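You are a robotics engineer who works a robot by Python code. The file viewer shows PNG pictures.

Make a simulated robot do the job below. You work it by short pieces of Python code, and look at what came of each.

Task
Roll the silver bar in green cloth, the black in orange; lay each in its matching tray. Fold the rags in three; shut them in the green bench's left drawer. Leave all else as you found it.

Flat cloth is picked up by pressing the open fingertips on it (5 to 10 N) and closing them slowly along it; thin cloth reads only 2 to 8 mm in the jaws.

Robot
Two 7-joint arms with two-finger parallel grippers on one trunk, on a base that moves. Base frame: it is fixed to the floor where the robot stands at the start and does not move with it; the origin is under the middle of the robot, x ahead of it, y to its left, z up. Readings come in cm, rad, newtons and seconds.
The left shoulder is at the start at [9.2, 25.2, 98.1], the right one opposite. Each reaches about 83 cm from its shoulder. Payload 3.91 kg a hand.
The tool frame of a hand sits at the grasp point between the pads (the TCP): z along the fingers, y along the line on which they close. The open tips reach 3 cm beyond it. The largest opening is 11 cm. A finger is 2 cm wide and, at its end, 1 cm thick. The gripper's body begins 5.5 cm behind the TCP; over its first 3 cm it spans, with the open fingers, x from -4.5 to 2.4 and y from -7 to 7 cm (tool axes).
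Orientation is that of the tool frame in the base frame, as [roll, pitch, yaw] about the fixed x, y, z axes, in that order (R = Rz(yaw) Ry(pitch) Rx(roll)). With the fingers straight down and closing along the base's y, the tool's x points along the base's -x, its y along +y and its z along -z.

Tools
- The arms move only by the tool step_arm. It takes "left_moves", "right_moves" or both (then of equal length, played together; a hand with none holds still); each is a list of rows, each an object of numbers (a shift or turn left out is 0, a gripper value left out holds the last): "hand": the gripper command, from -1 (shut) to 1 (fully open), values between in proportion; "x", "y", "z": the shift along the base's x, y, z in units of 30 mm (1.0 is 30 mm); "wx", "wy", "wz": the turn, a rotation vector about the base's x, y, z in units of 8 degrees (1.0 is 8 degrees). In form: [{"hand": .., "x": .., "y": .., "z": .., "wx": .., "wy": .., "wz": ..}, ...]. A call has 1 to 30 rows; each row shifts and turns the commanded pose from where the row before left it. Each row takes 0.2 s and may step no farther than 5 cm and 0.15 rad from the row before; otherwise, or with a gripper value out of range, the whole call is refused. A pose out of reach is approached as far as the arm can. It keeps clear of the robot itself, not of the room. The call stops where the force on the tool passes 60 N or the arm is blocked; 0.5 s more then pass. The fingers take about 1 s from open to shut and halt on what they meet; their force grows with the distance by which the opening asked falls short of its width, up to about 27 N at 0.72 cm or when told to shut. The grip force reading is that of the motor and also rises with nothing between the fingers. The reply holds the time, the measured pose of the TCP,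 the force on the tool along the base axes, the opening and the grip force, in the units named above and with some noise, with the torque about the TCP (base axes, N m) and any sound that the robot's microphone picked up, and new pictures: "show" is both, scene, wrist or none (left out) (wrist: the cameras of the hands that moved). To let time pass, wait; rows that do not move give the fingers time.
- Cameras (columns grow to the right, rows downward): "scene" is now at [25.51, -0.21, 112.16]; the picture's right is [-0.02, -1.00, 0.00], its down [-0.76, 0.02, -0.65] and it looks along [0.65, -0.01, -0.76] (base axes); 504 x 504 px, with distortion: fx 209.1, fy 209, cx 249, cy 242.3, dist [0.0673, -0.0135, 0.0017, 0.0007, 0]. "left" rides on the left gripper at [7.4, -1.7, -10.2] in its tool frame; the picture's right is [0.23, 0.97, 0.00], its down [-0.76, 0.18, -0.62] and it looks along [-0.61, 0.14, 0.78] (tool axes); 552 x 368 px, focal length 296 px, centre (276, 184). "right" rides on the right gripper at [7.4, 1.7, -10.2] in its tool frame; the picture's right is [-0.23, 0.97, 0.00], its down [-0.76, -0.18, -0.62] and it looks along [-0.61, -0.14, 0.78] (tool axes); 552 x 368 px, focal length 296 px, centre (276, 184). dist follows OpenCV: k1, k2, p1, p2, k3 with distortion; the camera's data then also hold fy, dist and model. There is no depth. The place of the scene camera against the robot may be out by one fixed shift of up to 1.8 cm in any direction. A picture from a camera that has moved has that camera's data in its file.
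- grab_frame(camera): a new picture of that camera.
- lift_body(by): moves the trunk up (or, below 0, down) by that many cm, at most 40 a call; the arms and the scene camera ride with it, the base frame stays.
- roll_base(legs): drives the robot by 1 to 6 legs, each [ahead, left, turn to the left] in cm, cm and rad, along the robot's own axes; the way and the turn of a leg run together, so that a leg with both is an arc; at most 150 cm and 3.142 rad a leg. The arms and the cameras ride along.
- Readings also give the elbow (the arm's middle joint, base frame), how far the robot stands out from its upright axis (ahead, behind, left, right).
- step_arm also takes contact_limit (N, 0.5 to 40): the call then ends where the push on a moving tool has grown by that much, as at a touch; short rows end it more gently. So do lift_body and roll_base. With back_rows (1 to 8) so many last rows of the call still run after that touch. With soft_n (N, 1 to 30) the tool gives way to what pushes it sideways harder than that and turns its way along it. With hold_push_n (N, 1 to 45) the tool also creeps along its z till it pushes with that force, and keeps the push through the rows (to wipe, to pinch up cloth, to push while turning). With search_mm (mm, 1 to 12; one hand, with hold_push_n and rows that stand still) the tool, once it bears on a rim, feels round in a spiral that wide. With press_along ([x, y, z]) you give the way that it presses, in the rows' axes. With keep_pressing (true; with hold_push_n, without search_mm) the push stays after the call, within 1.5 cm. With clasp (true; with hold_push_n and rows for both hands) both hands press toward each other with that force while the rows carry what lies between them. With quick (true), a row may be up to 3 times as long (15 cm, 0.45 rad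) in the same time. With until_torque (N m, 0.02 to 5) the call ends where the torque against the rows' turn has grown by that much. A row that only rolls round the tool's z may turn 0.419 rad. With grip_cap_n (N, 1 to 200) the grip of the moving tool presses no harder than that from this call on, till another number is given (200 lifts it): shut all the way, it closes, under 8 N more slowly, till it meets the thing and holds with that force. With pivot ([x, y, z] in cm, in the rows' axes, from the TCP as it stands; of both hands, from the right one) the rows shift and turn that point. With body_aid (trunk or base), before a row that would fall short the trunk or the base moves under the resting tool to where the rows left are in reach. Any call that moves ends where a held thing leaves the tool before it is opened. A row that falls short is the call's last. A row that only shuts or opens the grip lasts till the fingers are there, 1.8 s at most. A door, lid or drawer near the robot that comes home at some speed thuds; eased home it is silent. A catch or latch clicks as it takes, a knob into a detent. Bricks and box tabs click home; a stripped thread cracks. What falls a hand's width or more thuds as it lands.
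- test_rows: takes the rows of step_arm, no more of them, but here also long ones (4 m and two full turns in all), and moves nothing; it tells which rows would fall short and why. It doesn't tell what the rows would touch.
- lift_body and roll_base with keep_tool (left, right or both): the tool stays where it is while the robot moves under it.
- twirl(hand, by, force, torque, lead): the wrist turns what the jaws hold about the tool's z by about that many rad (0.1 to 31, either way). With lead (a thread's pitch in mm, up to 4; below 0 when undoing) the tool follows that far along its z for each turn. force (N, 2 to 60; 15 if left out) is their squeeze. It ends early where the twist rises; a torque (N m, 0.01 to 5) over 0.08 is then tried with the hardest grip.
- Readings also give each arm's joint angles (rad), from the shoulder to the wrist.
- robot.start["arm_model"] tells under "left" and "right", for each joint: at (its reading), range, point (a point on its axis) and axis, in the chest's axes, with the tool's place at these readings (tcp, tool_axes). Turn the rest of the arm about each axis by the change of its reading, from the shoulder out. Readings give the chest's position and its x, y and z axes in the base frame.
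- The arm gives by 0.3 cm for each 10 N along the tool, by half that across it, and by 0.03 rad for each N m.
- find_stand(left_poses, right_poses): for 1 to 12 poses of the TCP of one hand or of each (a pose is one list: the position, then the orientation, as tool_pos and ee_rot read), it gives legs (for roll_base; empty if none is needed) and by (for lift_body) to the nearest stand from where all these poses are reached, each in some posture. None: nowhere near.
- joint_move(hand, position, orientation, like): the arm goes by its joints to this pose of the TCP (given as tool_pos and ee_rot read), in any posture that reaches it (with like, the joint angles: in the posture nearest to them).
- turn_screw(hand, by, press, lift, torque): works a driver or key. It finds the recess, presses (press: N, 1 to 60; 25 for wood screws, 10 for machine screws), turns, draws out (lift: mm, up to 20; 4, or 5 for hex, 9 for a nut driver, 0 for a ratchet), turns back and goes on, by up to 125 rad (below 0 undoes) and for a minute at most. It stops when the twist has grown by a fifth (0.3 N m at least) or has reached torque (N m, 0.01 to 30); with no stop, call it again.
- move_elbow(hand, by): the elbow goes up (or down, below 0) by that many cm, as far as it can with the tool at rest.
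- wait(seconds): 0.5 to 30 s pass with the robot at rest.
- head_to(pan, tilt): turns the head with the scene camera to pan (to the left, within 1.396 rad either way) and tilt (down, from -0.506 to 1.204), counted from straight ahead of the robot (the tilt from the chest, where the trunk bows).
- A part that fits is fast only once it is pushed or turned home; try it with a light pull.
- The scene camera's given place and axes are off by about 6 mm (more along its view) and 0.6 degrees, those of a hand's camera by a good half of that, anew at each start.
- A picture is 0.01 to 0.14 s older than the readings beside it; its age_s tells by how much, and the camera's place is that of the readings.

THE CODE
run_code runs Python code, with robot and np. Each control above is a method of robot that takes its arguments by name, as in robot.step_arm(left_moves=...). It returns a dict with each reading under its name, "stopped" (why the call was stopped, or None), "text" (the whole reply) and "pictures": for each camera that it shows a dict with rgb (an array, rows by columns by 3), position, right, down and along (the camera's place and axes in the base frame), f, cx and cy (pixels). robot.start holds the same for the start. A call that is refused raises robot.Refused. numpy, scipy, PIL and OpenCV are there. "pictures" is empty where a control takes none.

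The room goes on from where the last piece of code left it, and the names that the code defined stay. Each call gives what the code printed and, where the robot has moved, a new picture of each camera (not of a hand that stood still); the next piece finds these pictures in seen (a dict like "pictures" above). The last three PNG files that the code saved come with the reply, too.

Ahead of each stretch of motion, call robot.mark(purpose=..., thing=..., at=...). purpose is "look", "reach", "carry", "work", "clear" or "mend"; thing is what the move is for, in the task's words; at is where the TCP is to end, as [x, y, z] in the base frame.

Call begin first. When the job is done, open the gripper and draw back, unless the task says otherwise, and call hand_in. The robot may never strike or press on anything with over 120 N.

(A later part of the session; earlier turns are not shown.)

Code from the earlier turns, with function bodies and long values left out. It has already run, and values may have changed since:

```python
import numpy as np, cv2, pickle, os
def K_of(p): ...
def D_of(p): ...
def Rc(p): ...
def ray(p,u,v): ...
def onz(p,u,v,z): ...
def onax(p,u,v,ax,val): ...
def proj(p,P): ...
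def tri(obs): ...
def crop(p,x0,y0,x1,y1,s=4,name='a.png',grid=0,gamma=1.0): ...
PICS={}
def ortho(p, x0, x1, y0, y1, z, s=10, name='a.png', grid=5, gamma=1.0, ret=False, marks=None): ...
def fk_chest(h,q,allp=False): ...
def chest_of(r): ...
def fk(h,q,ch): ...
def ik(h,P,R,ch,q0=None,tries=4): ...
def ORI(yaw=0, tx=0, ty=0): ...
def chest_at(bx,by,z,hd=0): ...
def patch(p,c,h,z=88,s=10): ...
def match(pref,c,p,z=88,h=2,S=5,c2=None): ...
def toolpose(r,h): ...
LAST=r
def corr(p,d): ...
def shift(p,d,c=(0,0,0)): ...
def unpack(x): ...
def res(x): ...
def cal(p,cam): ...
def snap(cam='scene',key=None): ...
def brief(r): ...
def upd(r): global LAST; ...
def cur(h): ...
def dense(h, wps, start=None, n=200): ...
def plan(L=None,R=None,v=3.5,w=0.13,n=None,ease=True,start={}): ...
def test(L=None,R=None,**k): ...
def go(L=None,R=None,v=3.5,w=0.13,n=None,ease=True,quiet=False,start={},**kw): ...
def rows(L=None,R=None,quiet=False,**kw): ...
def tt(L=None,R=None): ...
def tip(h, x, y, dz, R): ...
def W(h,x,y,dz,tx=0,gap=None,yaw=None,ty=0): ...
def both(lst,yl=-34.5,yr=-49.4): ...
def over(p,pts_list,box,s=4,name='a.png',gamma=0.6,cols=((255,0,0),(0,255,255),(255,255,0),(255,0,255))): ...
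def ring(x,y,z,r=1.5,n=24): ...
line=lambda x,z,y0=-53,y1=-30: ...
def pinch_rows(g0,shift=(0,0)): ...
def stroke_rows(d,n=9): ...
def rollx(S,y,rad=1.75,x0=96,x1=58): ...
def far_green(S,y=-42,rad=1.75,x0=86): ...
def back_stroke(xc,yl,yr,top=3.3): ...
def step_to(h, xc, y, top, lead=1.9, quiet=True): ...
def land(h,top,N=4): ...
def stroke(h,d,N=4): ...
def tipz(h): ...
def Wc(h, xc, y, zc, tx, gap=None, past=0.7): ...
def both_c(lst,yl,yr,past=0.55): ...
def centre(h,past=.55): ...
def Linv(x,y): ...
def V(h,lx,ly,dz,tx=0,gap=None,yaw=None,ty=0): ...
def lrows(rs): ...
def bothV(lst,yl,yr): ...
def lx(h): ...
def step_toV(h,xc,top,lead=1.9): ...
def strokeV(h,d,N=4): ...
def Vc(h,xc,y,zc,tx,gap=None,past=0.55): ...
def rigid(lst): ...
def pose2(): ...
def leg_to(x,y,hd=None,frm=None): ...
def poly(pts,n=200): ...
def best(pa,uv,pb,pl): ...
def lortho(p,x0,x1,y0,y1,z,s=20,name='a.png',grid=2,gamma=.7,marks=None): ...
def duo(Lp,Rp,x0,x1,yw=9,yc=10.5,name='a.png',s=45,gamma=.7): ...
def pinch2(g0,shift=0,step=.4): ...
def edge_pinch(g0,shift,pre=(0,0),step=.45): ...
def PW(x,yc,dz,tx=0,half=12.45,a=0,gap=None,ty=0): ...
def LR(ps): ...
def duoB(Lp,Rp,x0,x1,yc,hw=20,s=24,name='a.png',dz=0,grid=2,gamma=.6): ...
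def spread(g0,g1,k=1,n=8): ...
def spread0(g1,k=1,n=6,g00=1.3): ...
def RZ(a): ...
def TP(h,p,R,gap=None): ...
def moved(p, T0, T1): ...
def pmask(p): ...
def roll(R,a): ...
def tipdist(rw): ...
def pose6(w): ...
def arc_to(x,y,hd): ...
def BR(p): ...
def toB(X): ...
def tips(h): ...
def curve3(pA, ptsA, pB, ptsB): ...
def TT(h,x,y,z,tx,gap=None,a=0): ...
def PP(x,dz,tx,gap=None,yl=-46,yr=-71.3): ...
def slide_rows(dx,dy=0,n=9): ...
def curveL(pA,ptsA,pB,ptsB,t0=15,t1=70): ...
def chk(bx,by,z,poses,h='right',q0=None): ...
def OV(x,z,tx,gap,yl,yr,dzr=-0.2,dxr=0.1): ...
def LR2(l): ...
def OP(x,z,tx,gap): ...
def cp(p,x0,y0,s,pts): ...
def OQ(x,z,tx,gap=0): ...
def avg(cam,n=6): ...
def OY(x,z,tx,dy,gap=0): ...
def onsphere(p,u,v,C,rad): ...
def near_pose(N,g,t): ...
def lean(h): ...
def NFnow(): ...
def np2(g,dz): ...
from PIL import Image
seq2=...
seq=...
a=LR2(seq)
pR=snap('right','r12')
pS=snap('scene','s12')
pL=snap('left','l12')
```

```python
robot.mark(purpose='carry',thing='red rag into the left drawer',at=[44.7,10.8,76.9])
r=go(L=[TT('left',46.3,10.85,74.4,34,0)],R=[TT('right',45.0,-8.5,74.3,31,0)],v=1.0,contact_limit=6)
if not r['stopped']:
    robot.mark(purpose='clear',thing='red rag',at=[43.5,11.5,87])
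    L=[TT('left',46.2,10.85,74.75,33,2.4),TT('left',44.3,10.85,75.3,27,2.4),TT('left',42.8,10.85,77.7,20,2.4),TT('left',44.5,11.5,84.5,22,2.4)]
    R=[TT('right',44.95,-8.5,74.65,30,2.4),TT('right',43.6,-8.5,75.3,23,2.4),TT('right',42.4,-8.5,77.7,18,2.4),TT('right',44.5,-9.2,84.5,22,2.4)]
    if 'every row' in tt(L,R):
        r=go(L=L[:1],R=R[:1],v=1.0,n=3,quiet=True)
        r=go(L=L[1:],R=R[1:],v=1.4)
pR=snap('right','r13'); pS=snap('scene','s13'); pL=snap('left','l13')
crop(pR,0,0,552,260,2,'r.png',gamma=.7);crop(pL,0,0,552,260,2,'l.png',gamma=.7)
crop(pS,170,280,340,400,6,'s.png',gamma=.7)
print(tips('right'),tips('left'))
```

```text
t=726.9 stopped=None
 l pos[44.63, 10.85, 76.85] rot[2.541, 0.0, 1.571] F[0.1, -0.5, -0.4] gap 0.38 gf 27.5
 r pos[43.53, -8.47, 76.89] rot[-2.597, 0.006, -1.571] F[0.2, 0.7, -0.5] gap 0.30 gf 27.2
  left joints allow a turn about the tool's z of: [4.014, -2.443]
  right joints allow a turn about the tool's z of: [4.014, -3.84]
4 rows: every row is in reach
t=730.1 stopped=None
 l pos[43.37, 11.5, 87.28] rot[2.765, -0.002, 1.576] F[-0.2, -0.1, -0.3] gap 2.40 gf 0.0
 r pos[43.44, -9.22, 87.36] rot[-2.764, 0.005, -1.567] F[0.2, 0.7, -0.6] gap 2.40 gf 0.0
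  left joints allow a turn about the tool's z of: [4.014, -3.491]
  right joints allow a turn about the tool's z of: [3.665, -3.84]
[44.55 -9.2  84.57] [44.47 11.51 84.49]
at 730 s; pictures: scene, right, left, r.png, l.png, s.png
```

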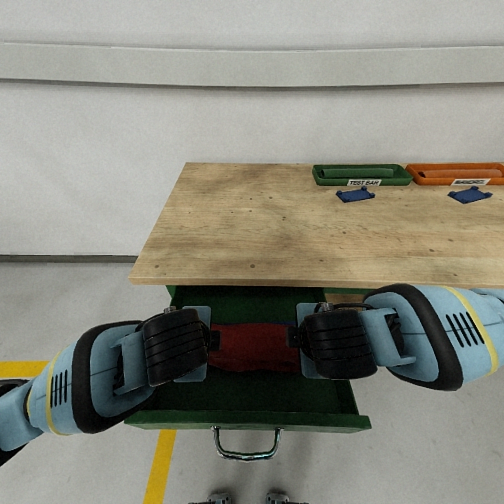

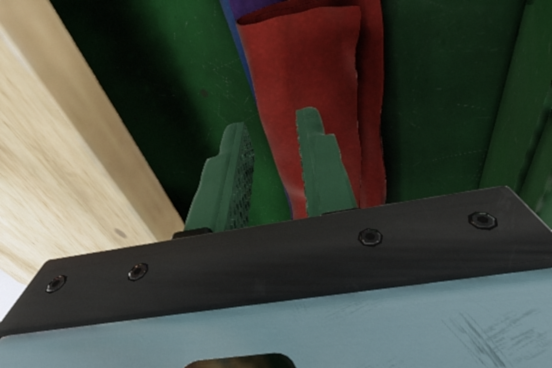

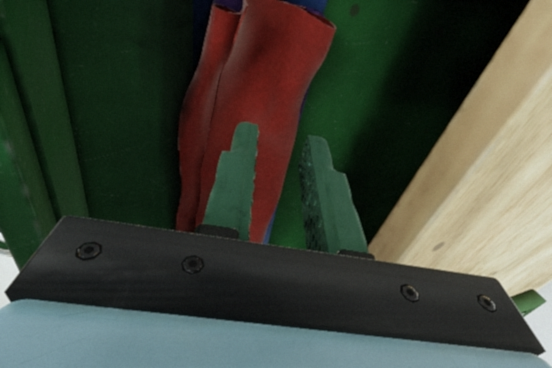

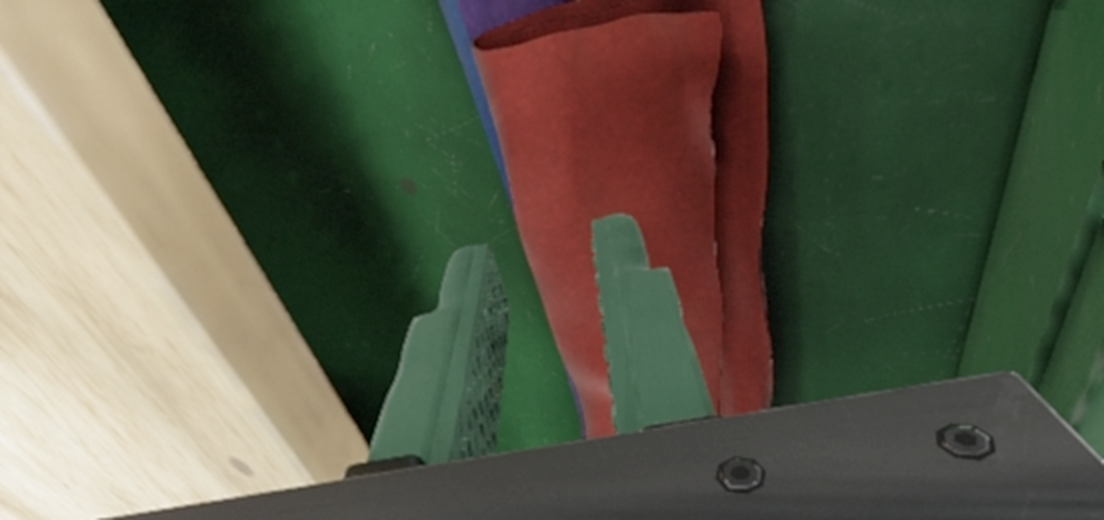

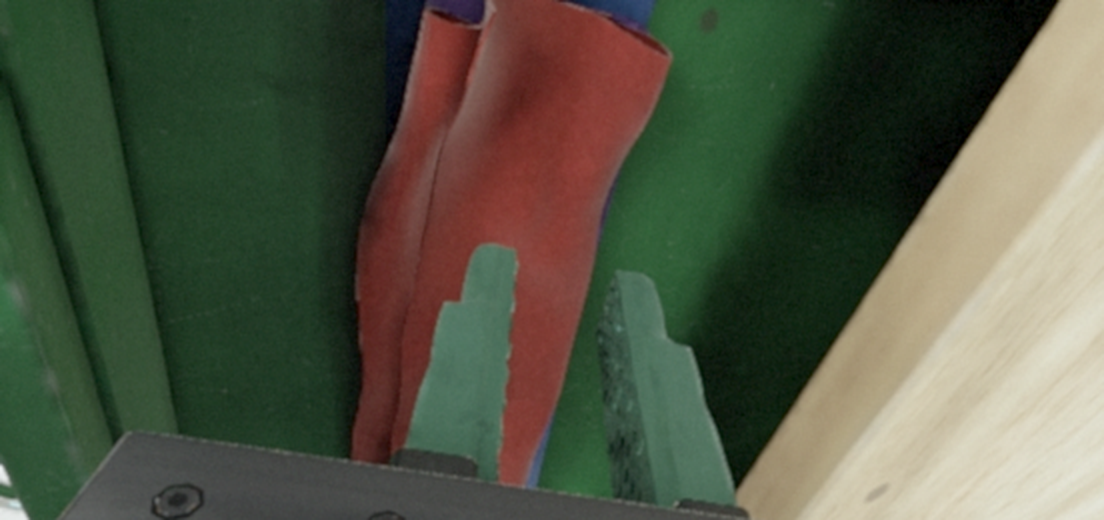

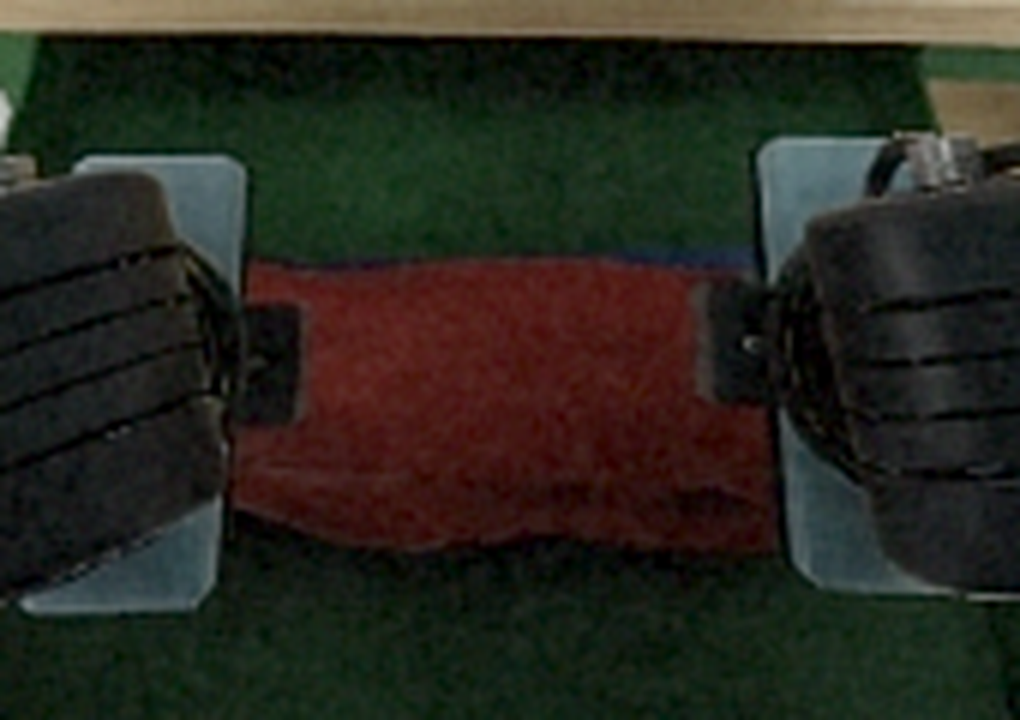

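```python
aS=avg('scene',8); aR=avg('right',4); aL=avg('left',4)
PICS['aS']=aS;PICS['aR']=aR;PICS['aL']=aL
ims=[ortho(p,38,58,-20,22,73.0,s=22,name=None,grid=2,gamma=.6,ret=True) for p in (aL,aR,aS)]
Image.fromarray(np.vstack(ims)).save('o.png')
crop(aL,150,0,370,160,5,'l.png',gamma=.6)
print(aL['position'],aR['position'],aS['position'])
```

```text
[37.85 18.95 95.95] [ 38.2  -16.32  96.31] [ 26.36   1.98 133.16]
at 730 s; pictures: o.png, l.png
```

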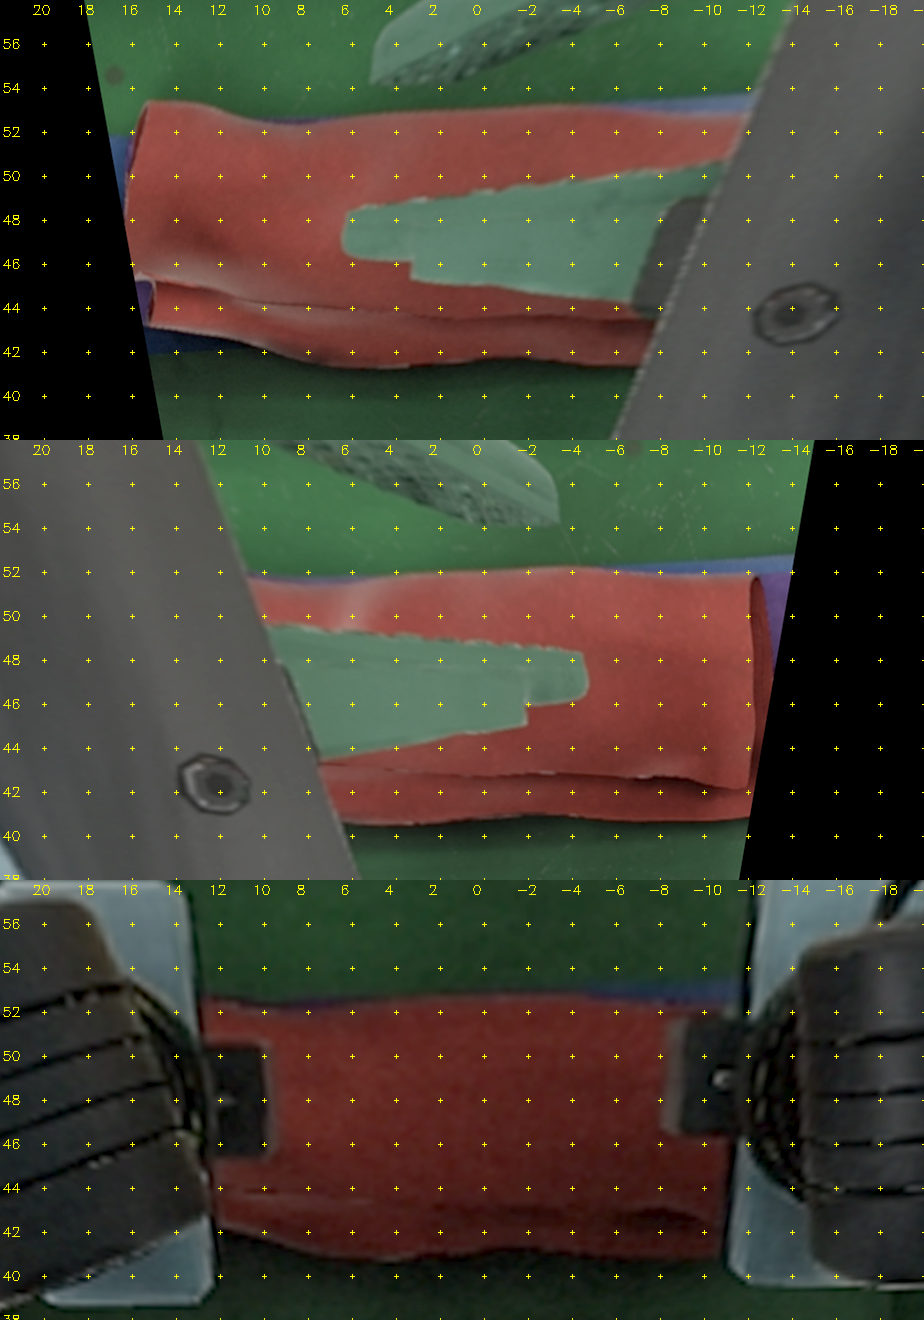

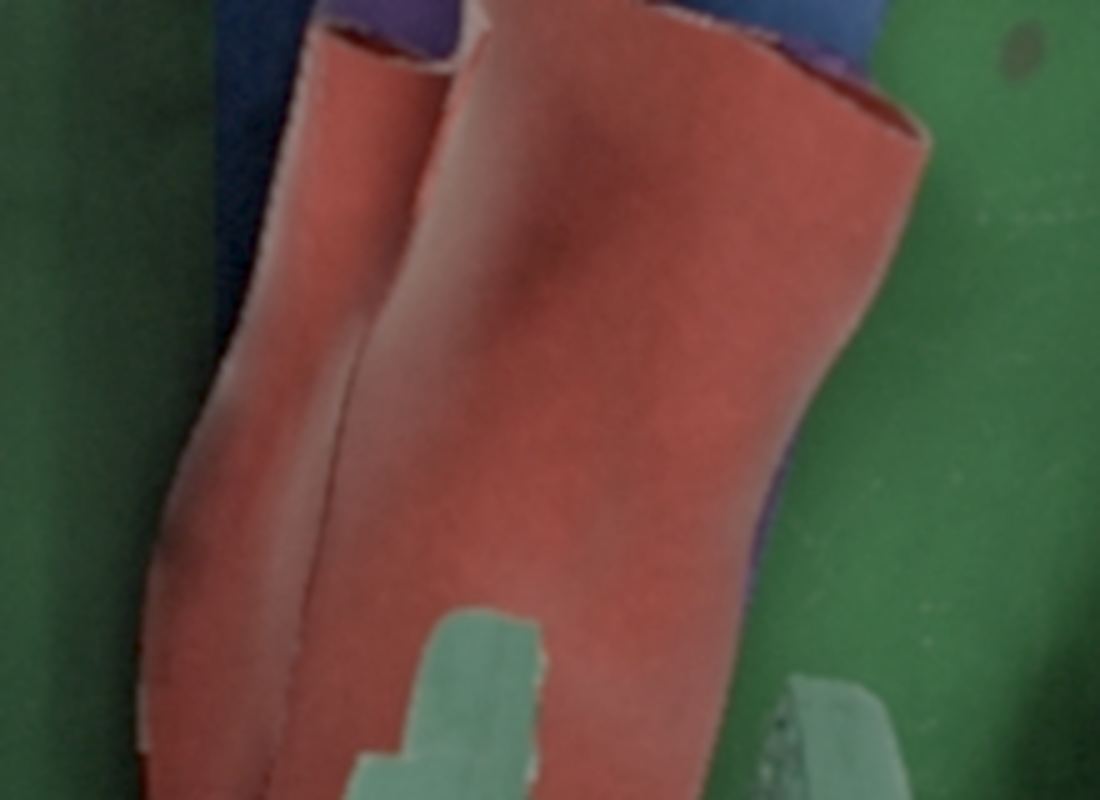

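```python
robot.mark(purpose='clear',thing='red rag',at=[42,25,94])
L=[TT('left',44.5,15,88.5,24,2.4),TT('left',43.5,25,91,28,2.4)]
R=[TT('right',44.0,-12,88.5,28,3.0),TT('right',42.5,-19,91,40,4.0)]
if 'every row' in tt(L,R):
    r=go(L=L,R=R,v=2.8)
bS=avg('scene',8); bR=avg('right',4); bL=avg('left',4)
crop(bS,170,300,340,390,6,'s.png',gamma=.6,grid=10)
crop(bL,0,0,552,260,2,'l.png',gamma=.6);crop(bR,0,0,552,260,2,'r.png',gamma=.6)
```

```text
4 rows: left hand would fall short: row 3, 4 (row 3: joint 4 at its end (1 is at the shoulder); short by 2.7 cm and 0.017 rad; the last pose is in reach with the trunk moved by 5.0 cm; with body_aid the robot looks for a place from which the rows are in reach)
right hand would fall short: row 2, 3, 4 (row 2: joint 4 at its end (1 is at the shoulder); short by 1.2 cm and 0.035 rad; the last pose is in reach with the trunk moved by -35.0 cm; with body_aid the robot looks for a place from which the rows are in reach)
at 730 s; pictures: scene, s.png, l.png, r.png
```

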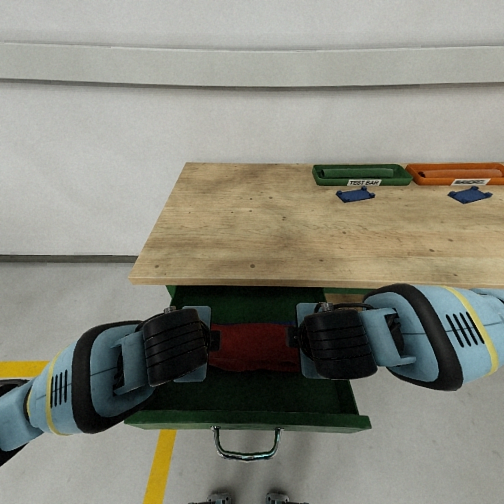

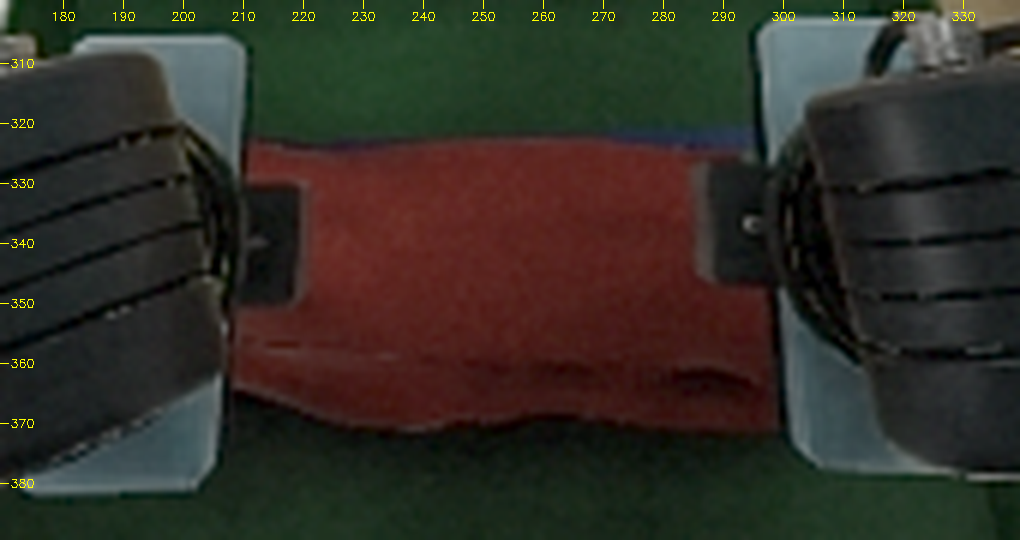

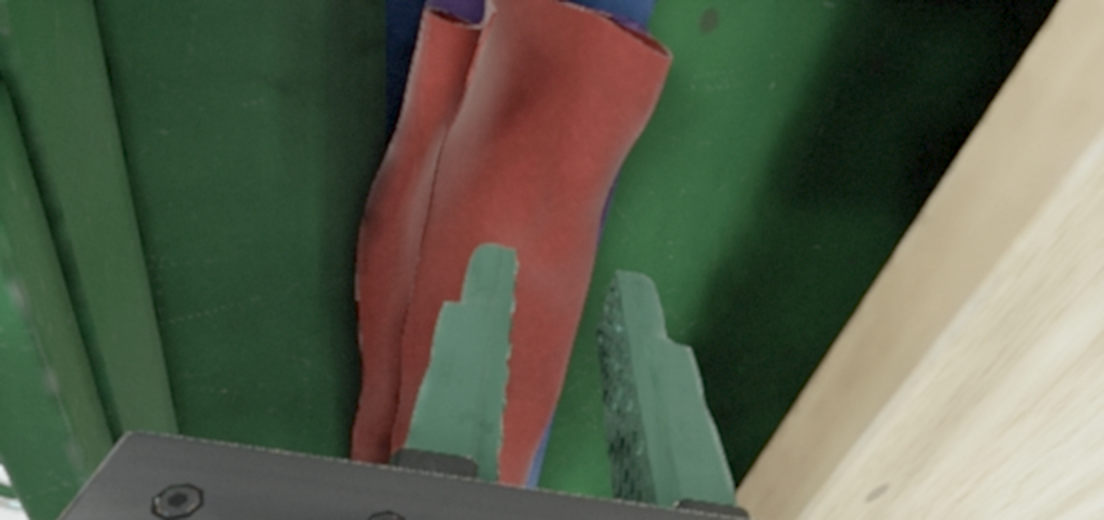

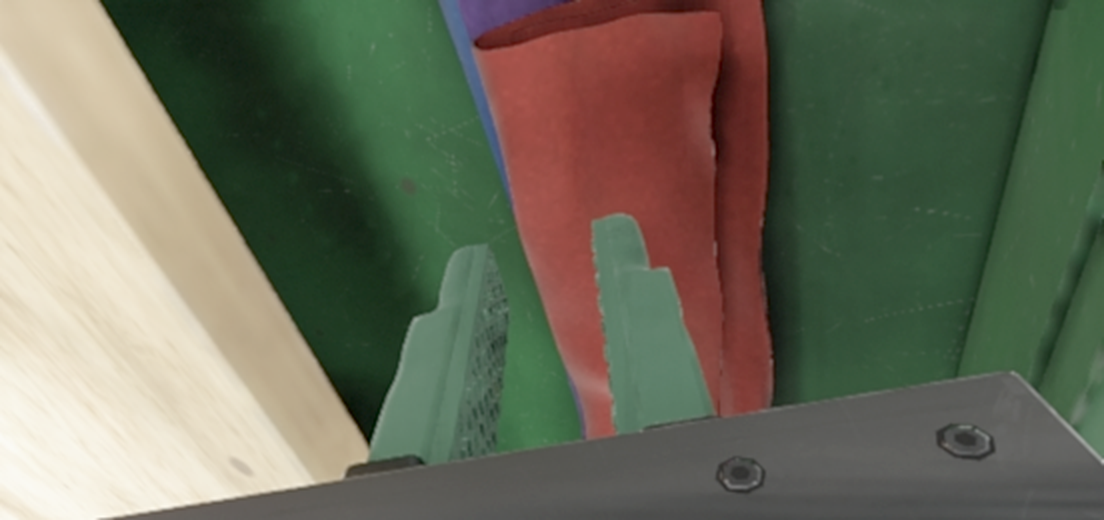

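```python
robot.mark(purpose='clear',thing='red rag',at=[48,25,92])
L=[TT('left',46.5,15,87.5,22,2.4),TT('left',49.5,25,89,22,2.4)]
R=[TT('right',47.0,-12,87.5,24,3.0),TT('right',50.5,-19,89,28,4.0)]
if 'every row' in tt(L,R):
    r=go(L=L,R=R,v=2.8)
    bS=avg('scene',8); bR=avg('right',4); bL=avg('left',4)
    crop(bS,170,300,340,390,6,'s.png',gamma=.6,grid=10)
    crop(bL,0,0,552,260,2,'l.png',gamma=.6);crop(bR,0,0,552,260,2,'r.png',gamma=.6)
```

```text
4 rows: every row is in reach
t=732.2 stopped=None
 l pos[48.39, 24.99, 91.84] rot[2.756, -0.003, 1.567] F[-0.2, -0.2, -0.1] gap 2.40 gf 0.0
 r pos[49.12, -19.01, 91.62] rot[-2.653, -0.005, -1.576] F[0.1, 0.5, -0.3] gap 4.02 gf 0.1
  left joints allow a turn about the tool's z of: [2.793, -3.84]
  right joints allow a turn about the tool's z of: [4.538, -3.491]
at 732 s; pictures: scene, right, left, s.png, l.png, r.png
```

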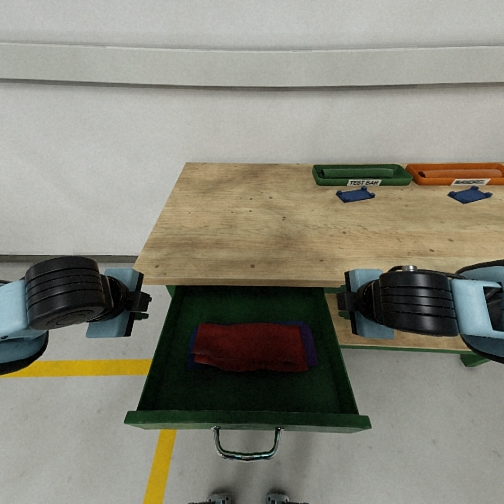

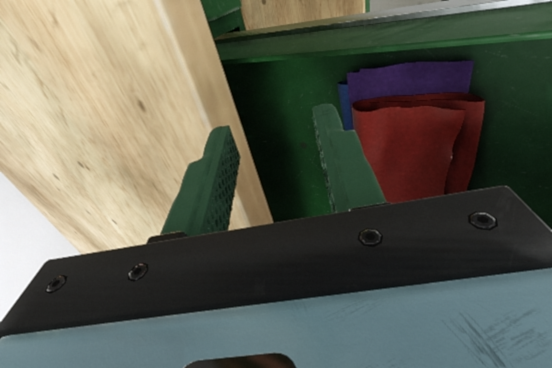

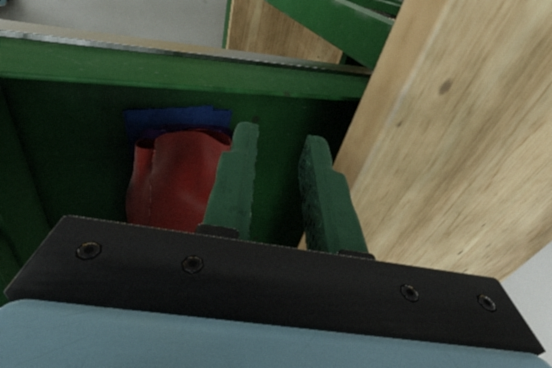

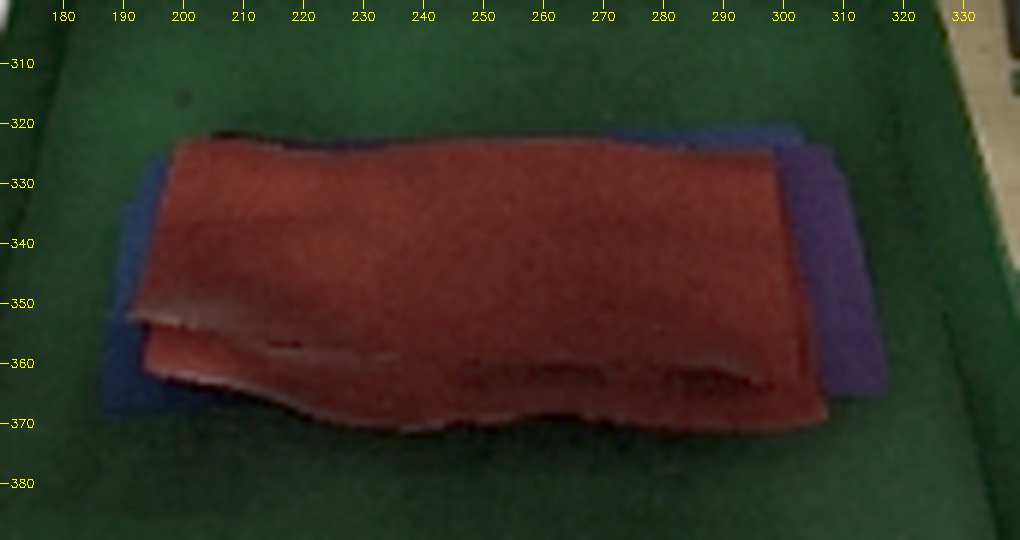

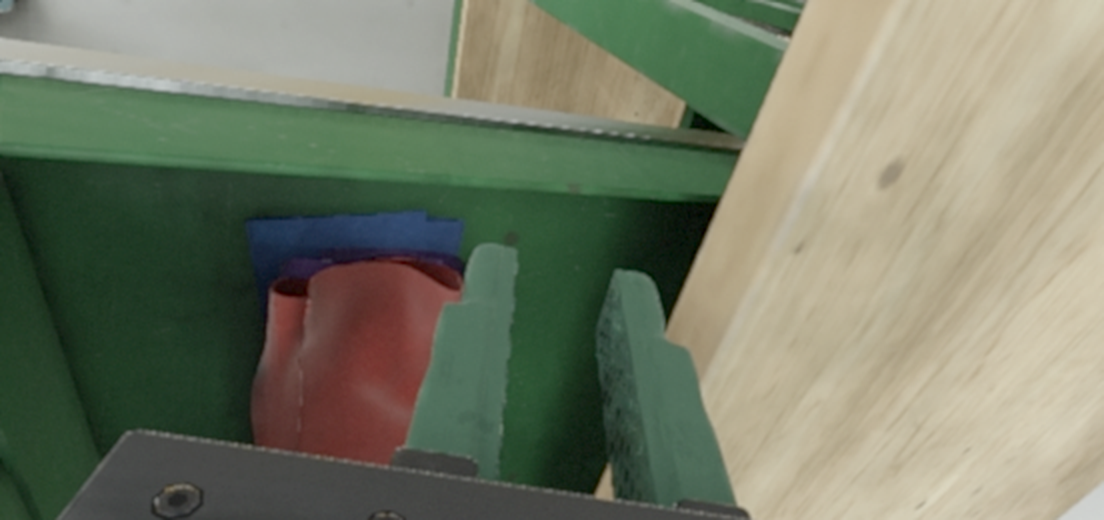

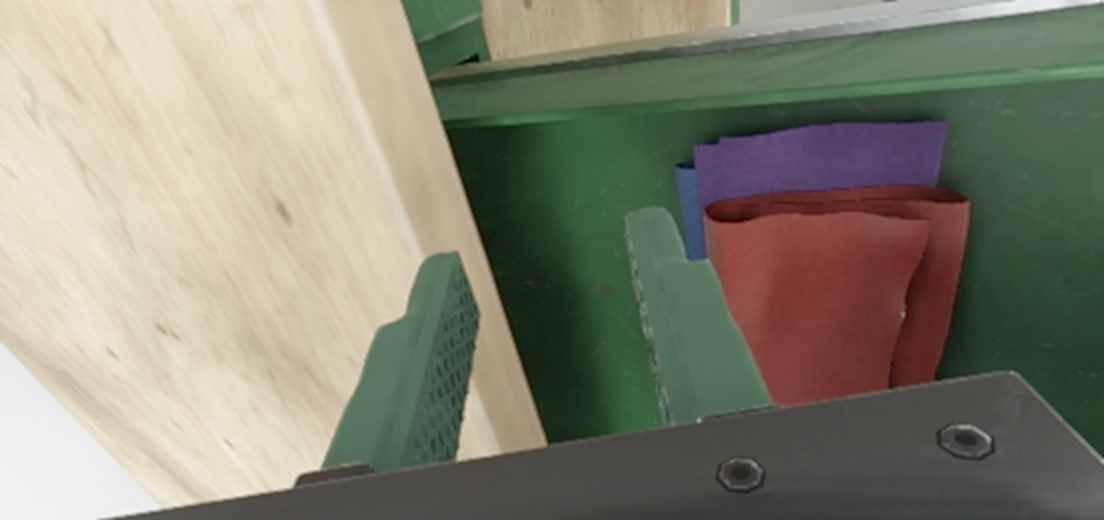

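```python
crop(bL,115,95,245,185,8,'l.png',gamma=.55,grid=10)
crop(bR,330,50,500,150,6,'r.png',gamma=.6,grid=10)
def S(u,v): return (bS,170+u/6-.5,300+v/6-.5)
print('near-left',tri([S(145,368),(bL,270/2,287/2),(aL,150+310/5,30/5)]))
print('flap-left',tri([S(130,316),(bL,310/2,280/2)]))
print('far-left',tri([S(178,142),(aL,150+930/5,138/5)]))
print('near-right',tri([S(828,412),(bR,968/2,201/2)]))
print('far-right',tri([S(775,152),(bR,705/2,212/2),(aR,474/2,43/2)]))
print('flap-right',tri([(bR,930/2,220/2),(aR,720/2,13/2)]))
```

```text
near-left (array([42.88, 15.46, 74.12]), [array([ 0.7, -0.9]), array([-1.6,  0.4]), array([-0.5, -3. ])])
flap-left (array([44.58, 16.41, 74.87]), [array([ 0.2, -0.7]), array([-1.8, -0.6])])
far-left (array([51.57, 15.66, 75.53]), [array([-0.2, -0.4]), array([-1.7,  0.5])])
near-right (array([ 41.31, -12.86,  73.22]), [array([0.5, 1. ]), array([-3.3,  1.2])])
far-right (array([ 51.95, -12.42,  73.06]), [array([-0.1,  1. ]), array([-0.6, -0.1]), array([-2.6,  0.3])])
flap-right (array([ 42.26, -11.77,  72.5 ]), [array([ 0.3, -0.2]), array([-0.3,  0.3])])
at 732 s; pictures: l.png, r.png
```

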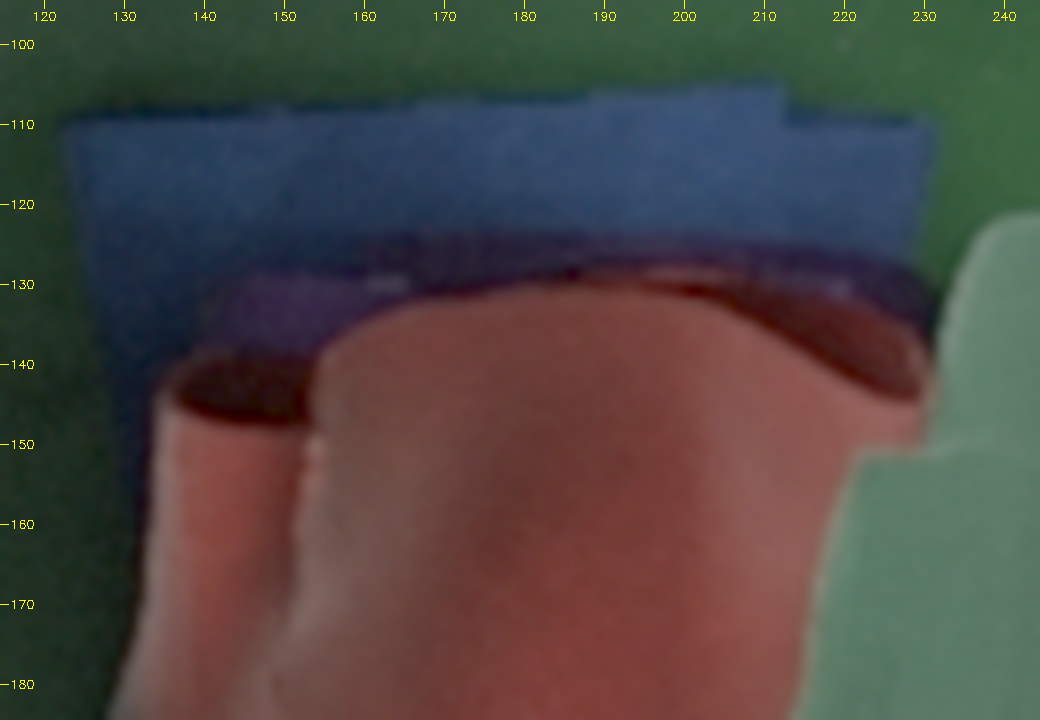

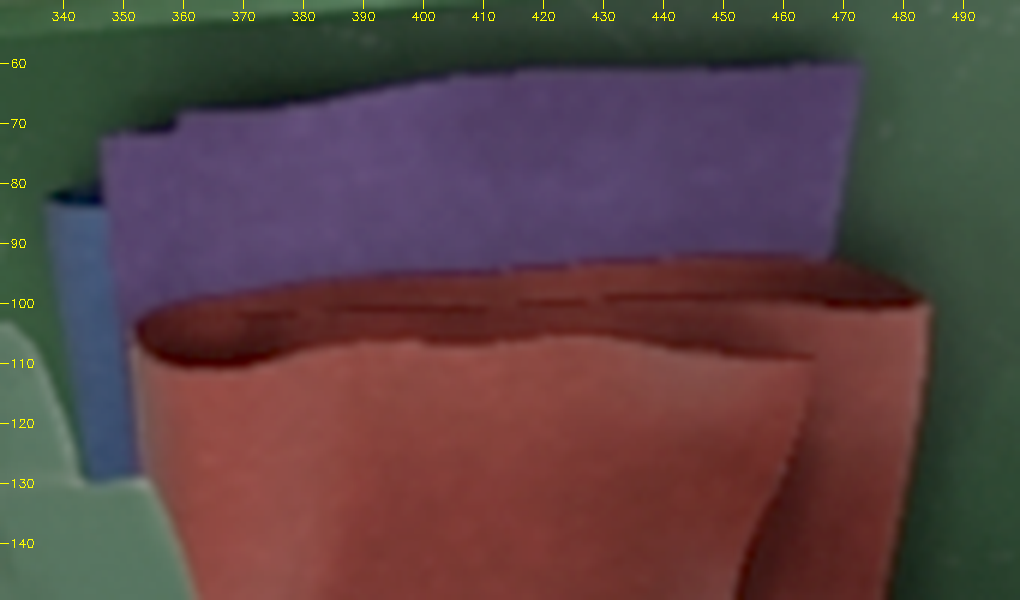

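```python
crop(bS,182,315,222,375,16,'s.png',gamma=.55,grid=5)
edgeS=np.array([(170+u/6-.5,300+v/6-.5) for u,v in [(178,142),(168,190),(158,235),(146,280),(130,316)]])
for u,v in [(229,144),(220,142),(210,137),(200,133),(190,131),(180,131),(170,131.5),(160,135),(154,140)]:
    t=np.arange(15,45,.02);X=np.array(bL['position'])+t[:,None]*ray(bL,u,v);uv=proj(bS,X)
    e=np.abs(np.interp(uv[:,1],edgeS[:,1],edgeS[:,0])-uv[:,0]);print((u,v),X[e.argmin()].round(2))
# blue corners for reference
print('blue near-left',tri([(bS,170+100/6-.5,300+416/6-.5),(bL,122.5,109.5)]))
print('blue far-left',tri([(bS,170+150/6-.5,300+160/6-.5),(bL,231,110)]))
print('purple near-right',tri([(bS,170+888/6-.5,300+394/6-.5),(bR,473,60.5)]))
print('purple far-right',tri([(bS,170+832/6-.5,300+146/6-.5),(bR,346.5,72)]))
```

```text
(229, 144) [51.97 15.78 74.88]
(220, 142) [51.08 15.84 74.57]
(210, 137) [50.16 16.03 73.88]
(200, 133) [49.21 16.2  73.37]
(190, 131) [48.23 16.3  73.15]
(180, 131) [47.23 16.36 73.24]
(170, 131.5) [46.25 16.4  73.43]
(160, 135) [45.25 16.44 74.14]
(154, 140) [44.65 16.36 74.9 ]
blue near-left (array([41.94, 17.69, 71.39]), [array([ 0.5, -1.2]), array([-3. , -1.1])])
blue far-left (array([52.73, 17.85, 71.1 ]), [array([ 0.1, -0.8]), array([-1.9, -0.6])])
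purple near-right (array([ 42.4 , -15.77,  72.13]), [array([0.3, 0.5]), array([-1.8,  0.8])])
purple far-right (array([ 52.69, -15.5 ,  72.28]), [array([0.2, 0.8]), array([-2.2,  0.7])])
at 732 s; pictures: s.png
```

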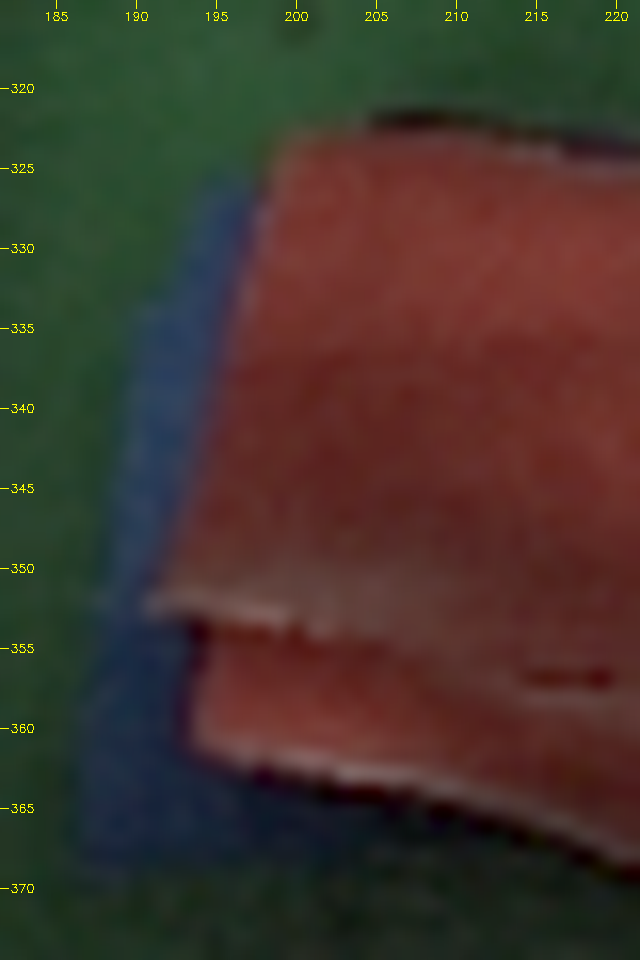

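```python
robot.mark(purpose='work',thing='red rag: smooth its curled left end',at=[47.8,14.2,75.5])
L1=[TT('left',48.5,18,86.5,12,1.5),TT('left',47.9,14.4,80,3,1.2),TT('left',47.8,14.2,75.5,0,1.2)]
L2=[TT('left',47.8,14.2,73.9,0,1.6),TT('left',47.75,14.2,73.5,0,4.2),TT('left',47.7,14.2,73.0,0,6.6),TT('left',47.7,14.2,72.4,0,7.4)]
L3=[TT('left',47.7,14.2,76,0,7.4),TT('left',48.3,15,84,10,6),TT('left',49.5,25,89,22,5)]
if 'every row' in tt(L1+L2+L3):
    r=go(L=L1,v=2.8,quiet=True)
    r=go(L=L2,v=0.5,n=8,contact_limit=5)
    pL=snap('left','l14'); crop(pL,0,0,552,260,2,'l0.png',gamma=.6)
    robot.mark(purpose='clear',thing='red rag',at=[48,25,92])
    r=go(L=L3,v=2.8)
    cS=avg('scene',8); cL=avg('left',4)
    crop(cS,170,300,340,390,6,'s.png',gamma=.6,grid=10)
    crop(cL,115,95,245,185,8,'l.png',gamma=.55,grid=10)
```

```text
12 rows: every row is in reach
t=736.3 stopped=None
 l pos[47.75, 14.28, 75.42] rot[3.137, 0.002, 1.574] F[-0.1, 0.5, 0.5] gap 7.42 gf 0.0
 r pos[49.07, -18.98, 91.6] rot[-2.653, -0.007, -1.576] F[0.0, 0.7, -0.5] gap 4.02 gf 0.1
  left joints allow a turn about the tool's z of: [2.793, -4.014]
t=738.8 stopped=None
 l pos[48.32, 24.91, 91.81] rot[2.761, -0.007, 1.572] F[-0.1, 0.2, -0.1] gap 5.13 gf 0.0
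 r pos[49.06, -18.98, 91.6] rot[-2.653, -0.005, -1.576] F[0.2, 0.7, -0.6] gap 4.02 gf 0.0
  left joints allow a turn about the tool's z of: [2.793, -3.84]
at 739 s; pictures: scene, left, l0.png, s.png, l.png
```

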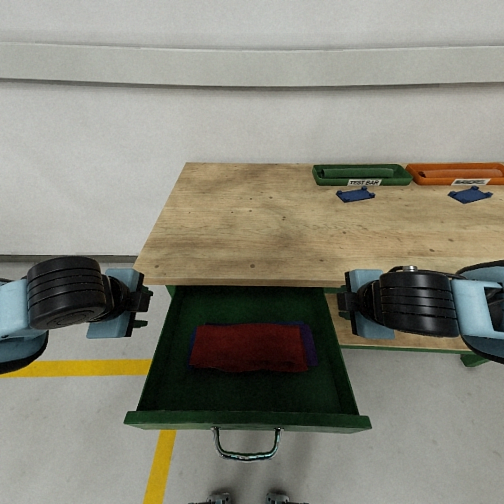

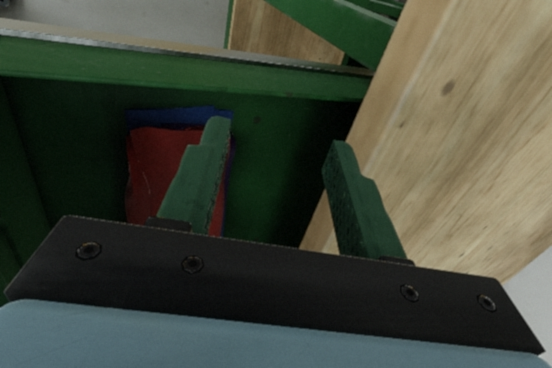

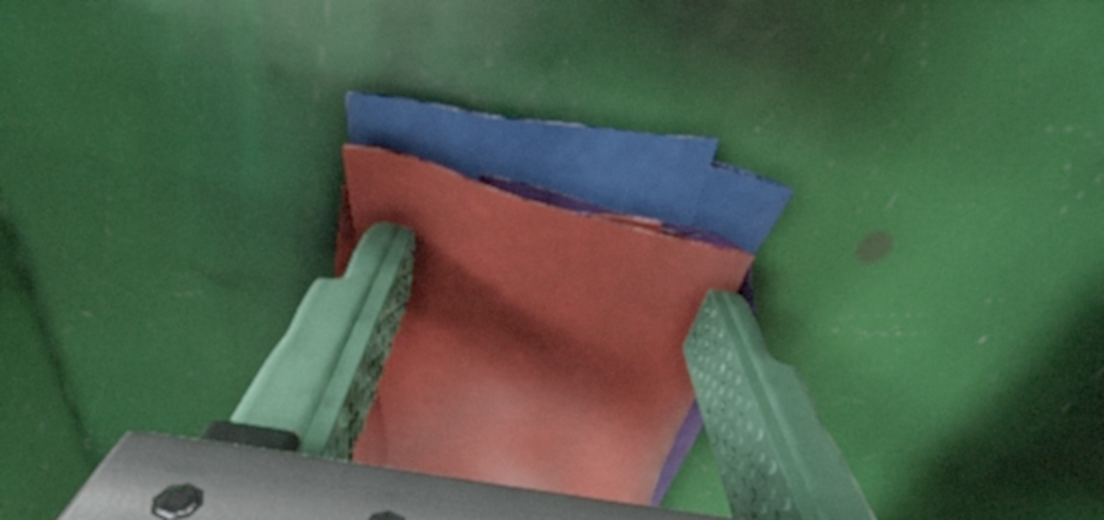

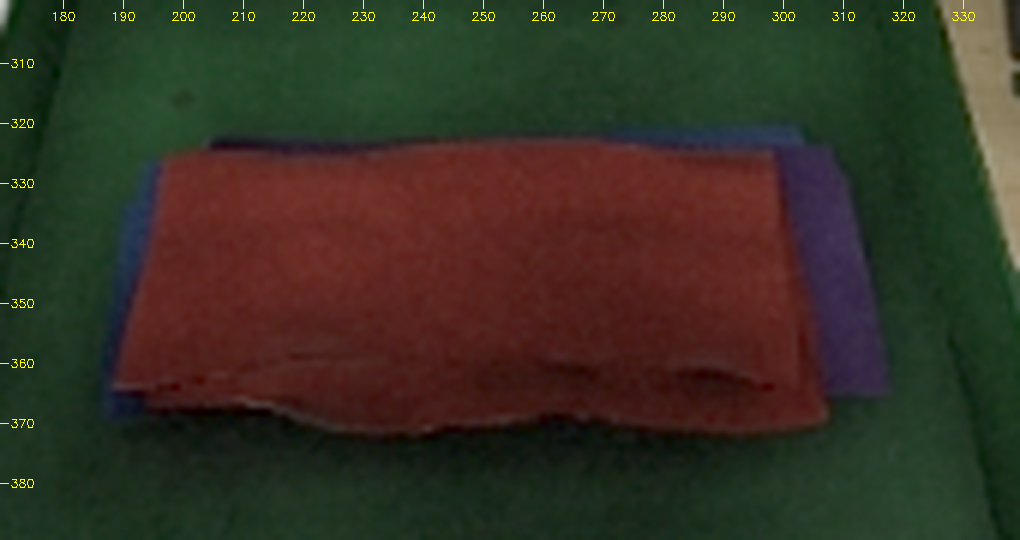

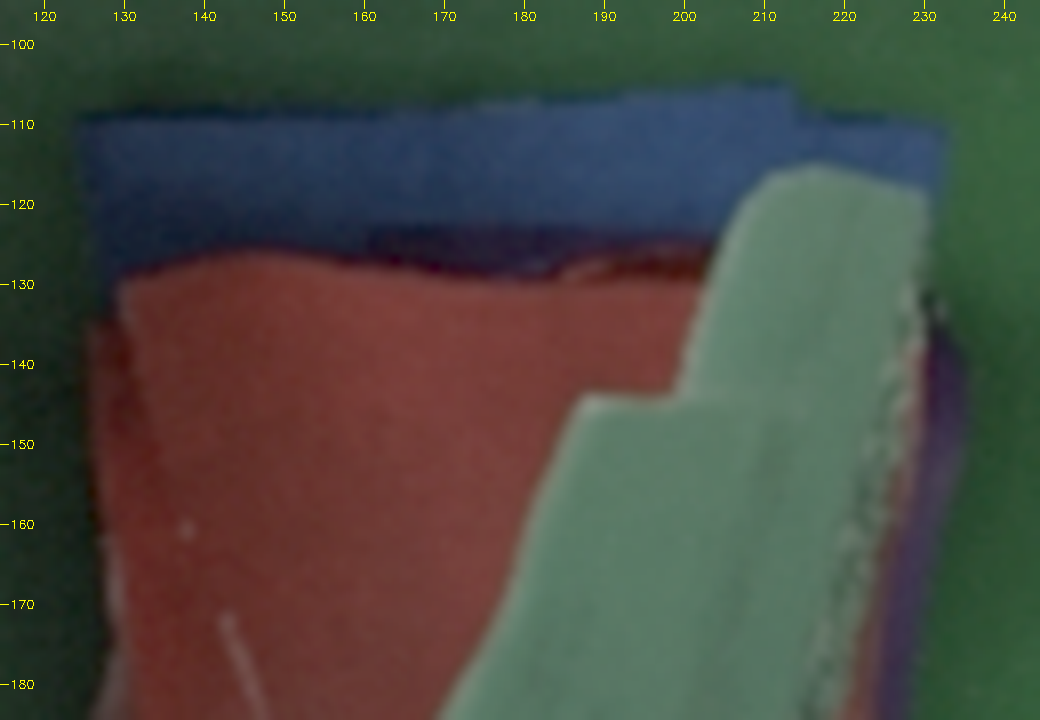

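```python
crop(cS,200,415,300,475,9,'s.png',grid=10)
print([np.round(onz(cS,u,v,76.2),1) for u,v in ((247,457),(221,452),(273,452))])
def shut_path(D):
    return [TT('right',27+D,-12,88,42,4.0),TT('right',22+D,-3,82.5,58,4.0),TT('right',23+D,1.6,77.5,68,4.0),TT('right',28+D,1.6,75.6,70,4.0),TT('right',62+D,1.6,75.6,70,4.0)]
for D in (12,15,18,22,26):
    print(D,end=' ');tt(R=shut_path(D))
print({k:v for k,v in LAST.items() if k not in('pictures','text')})
```

```text
[array([26.7,  2.1, 76.2]), array([27.3,  7. , 76.2]), array([27.3, -2.8, 76.2])]
12 17 rows: right hand would fall short: row 1, 2, 3, 4, 5 (row 1: joint 4 at its end (1 is at the shoulder); short by 0.4 cm and 0.0 rad; another posture of the arm reaches the last pose; with body_aid the robot looks for a place from which the rows are in reach)
15 16 rows: right hand would fall short: row 2, 3, 4 (row 2: joint 4 at its end (1 is at the shoulder); short by 4.0 cm and 0.087 rad; another posture of the arm reaches the last pose; with body_aid the robot looks for a place from which the rows are in reach)
18 16 rows: every row is in reach
22 15 rows: right hand would fall short: row 15 (row 15: the arm is stretched; short by 3.3 cm and 0.0 rad; the last pose is in reach with the trunk moved by -15.0 cm; with body_aid the robot looks for a place from which the rows are in reach)
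26 15 rows: right hand would fall short: row 14, 15 (row 14: the arm is stretched; short by 2.7 cm and 0.0 rad; the last pose is in reach with the trunk moved by -20.0 cm; with body_aid the robot looks for a place from which the rows are in reach)
{'stopped': None, 'time_s': 738.8, 'left_tool_pos': [48.32, 24.91, 91.81], 'left_ee_rot': [2.761, -0.007, 1.572], 'left_wrist_force': [-0.1, 0.2, -0.1], 'left_torque': [-0.04, -0.03, -0.03], 'left_finger_gap': 5.13, 'left_gripper_force': 0.0, 'left_joint angles': [1.082, 0.922, -0.951, 2.353, 0.78, -1.677, -0.419], 'left_elbow': [28.29, 52.11, 103.2], 'right_tool_pos': [49.06, -18.98, 91.6], 'right_ee_rot': [-2.653, -0.005, -1.576], 'right_wrist_force': [0.2, 0.7, -0.6], 'right_torque': [-0.1, -0.02, -0.02], 'right_finger_gap': 4.02, 'right_gripper_force': 0.0, 'right_joint angles': [1.63, 0.953, -1.627, 2.372, 0.733, -1.445, -0.073], 'right_elbow': [33.52, -48.8, 111.91], 'trunk travel left (down, up)': [-44.6, 6.8], 'robot x, y, heading': [7.53, 1.72, 0.002], 'stands out': [46.0, 28.0, 58.0, 57.0], 'chest position': [10.8, 1.75, 119.48], 'chest axes': [[0.9321, 0.0023, -0.3622], [-0.0025, 1.0, 0.0], [0.3622, 0.0009, 0.9321]], 'head pan, tilt': [0.0, 0.801], "left joints allow a turn about the tool's z of": [2.793, -3.84], 'stopped in row 6 (left hand)': "the force on the tool changed by as much as was asked; the commanded pose now lies on the row's line, as far along as the tool got", 'right hand out of reach, approached as far as the arm can': "row 16 (row 16: the arm would meet the robot's body; short by 0.4 cm and 0.0 rad)", "right joints allow a turn about the tool's z of": [4.538, -3.491], 'left_mean force': [-0.18, -0.18, -0.35], 'right_mean force': [0.18, 0.64, -0.43], 'stopped in row 6 (right hand)': "the force on the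 tool changed by as much as was asked; the commanded pose now lies on the row's line, as far along as the tool got", 'stopped in row 1 (right hand)': 'the held thing left the tool; the commanded pose is now the measured one', 'left_still pressing with': 4, 'right_still pressing with': 4, 'stopped in row 5 (left hand)': "the force on the tool changed by as much as was asked; the commanded pose now lies on the row's line, as far along as the tool got", 'stopped in row 5 (right hand)': "the force on the tool changed by as much as was asked; the commanded pose now lies on the row's line, as far along as the tool got", 'stopped in row 4 (left hand)': "the force on the tool changed by as much as was asked; the commanded pose now lies on the row's line, as far along as the tool got", 'stopped in row 4 (right hand)': 'the held thing left the tool; the commanded pose is now the measured one'}
at 739 s; pictures: scene, s.png
```

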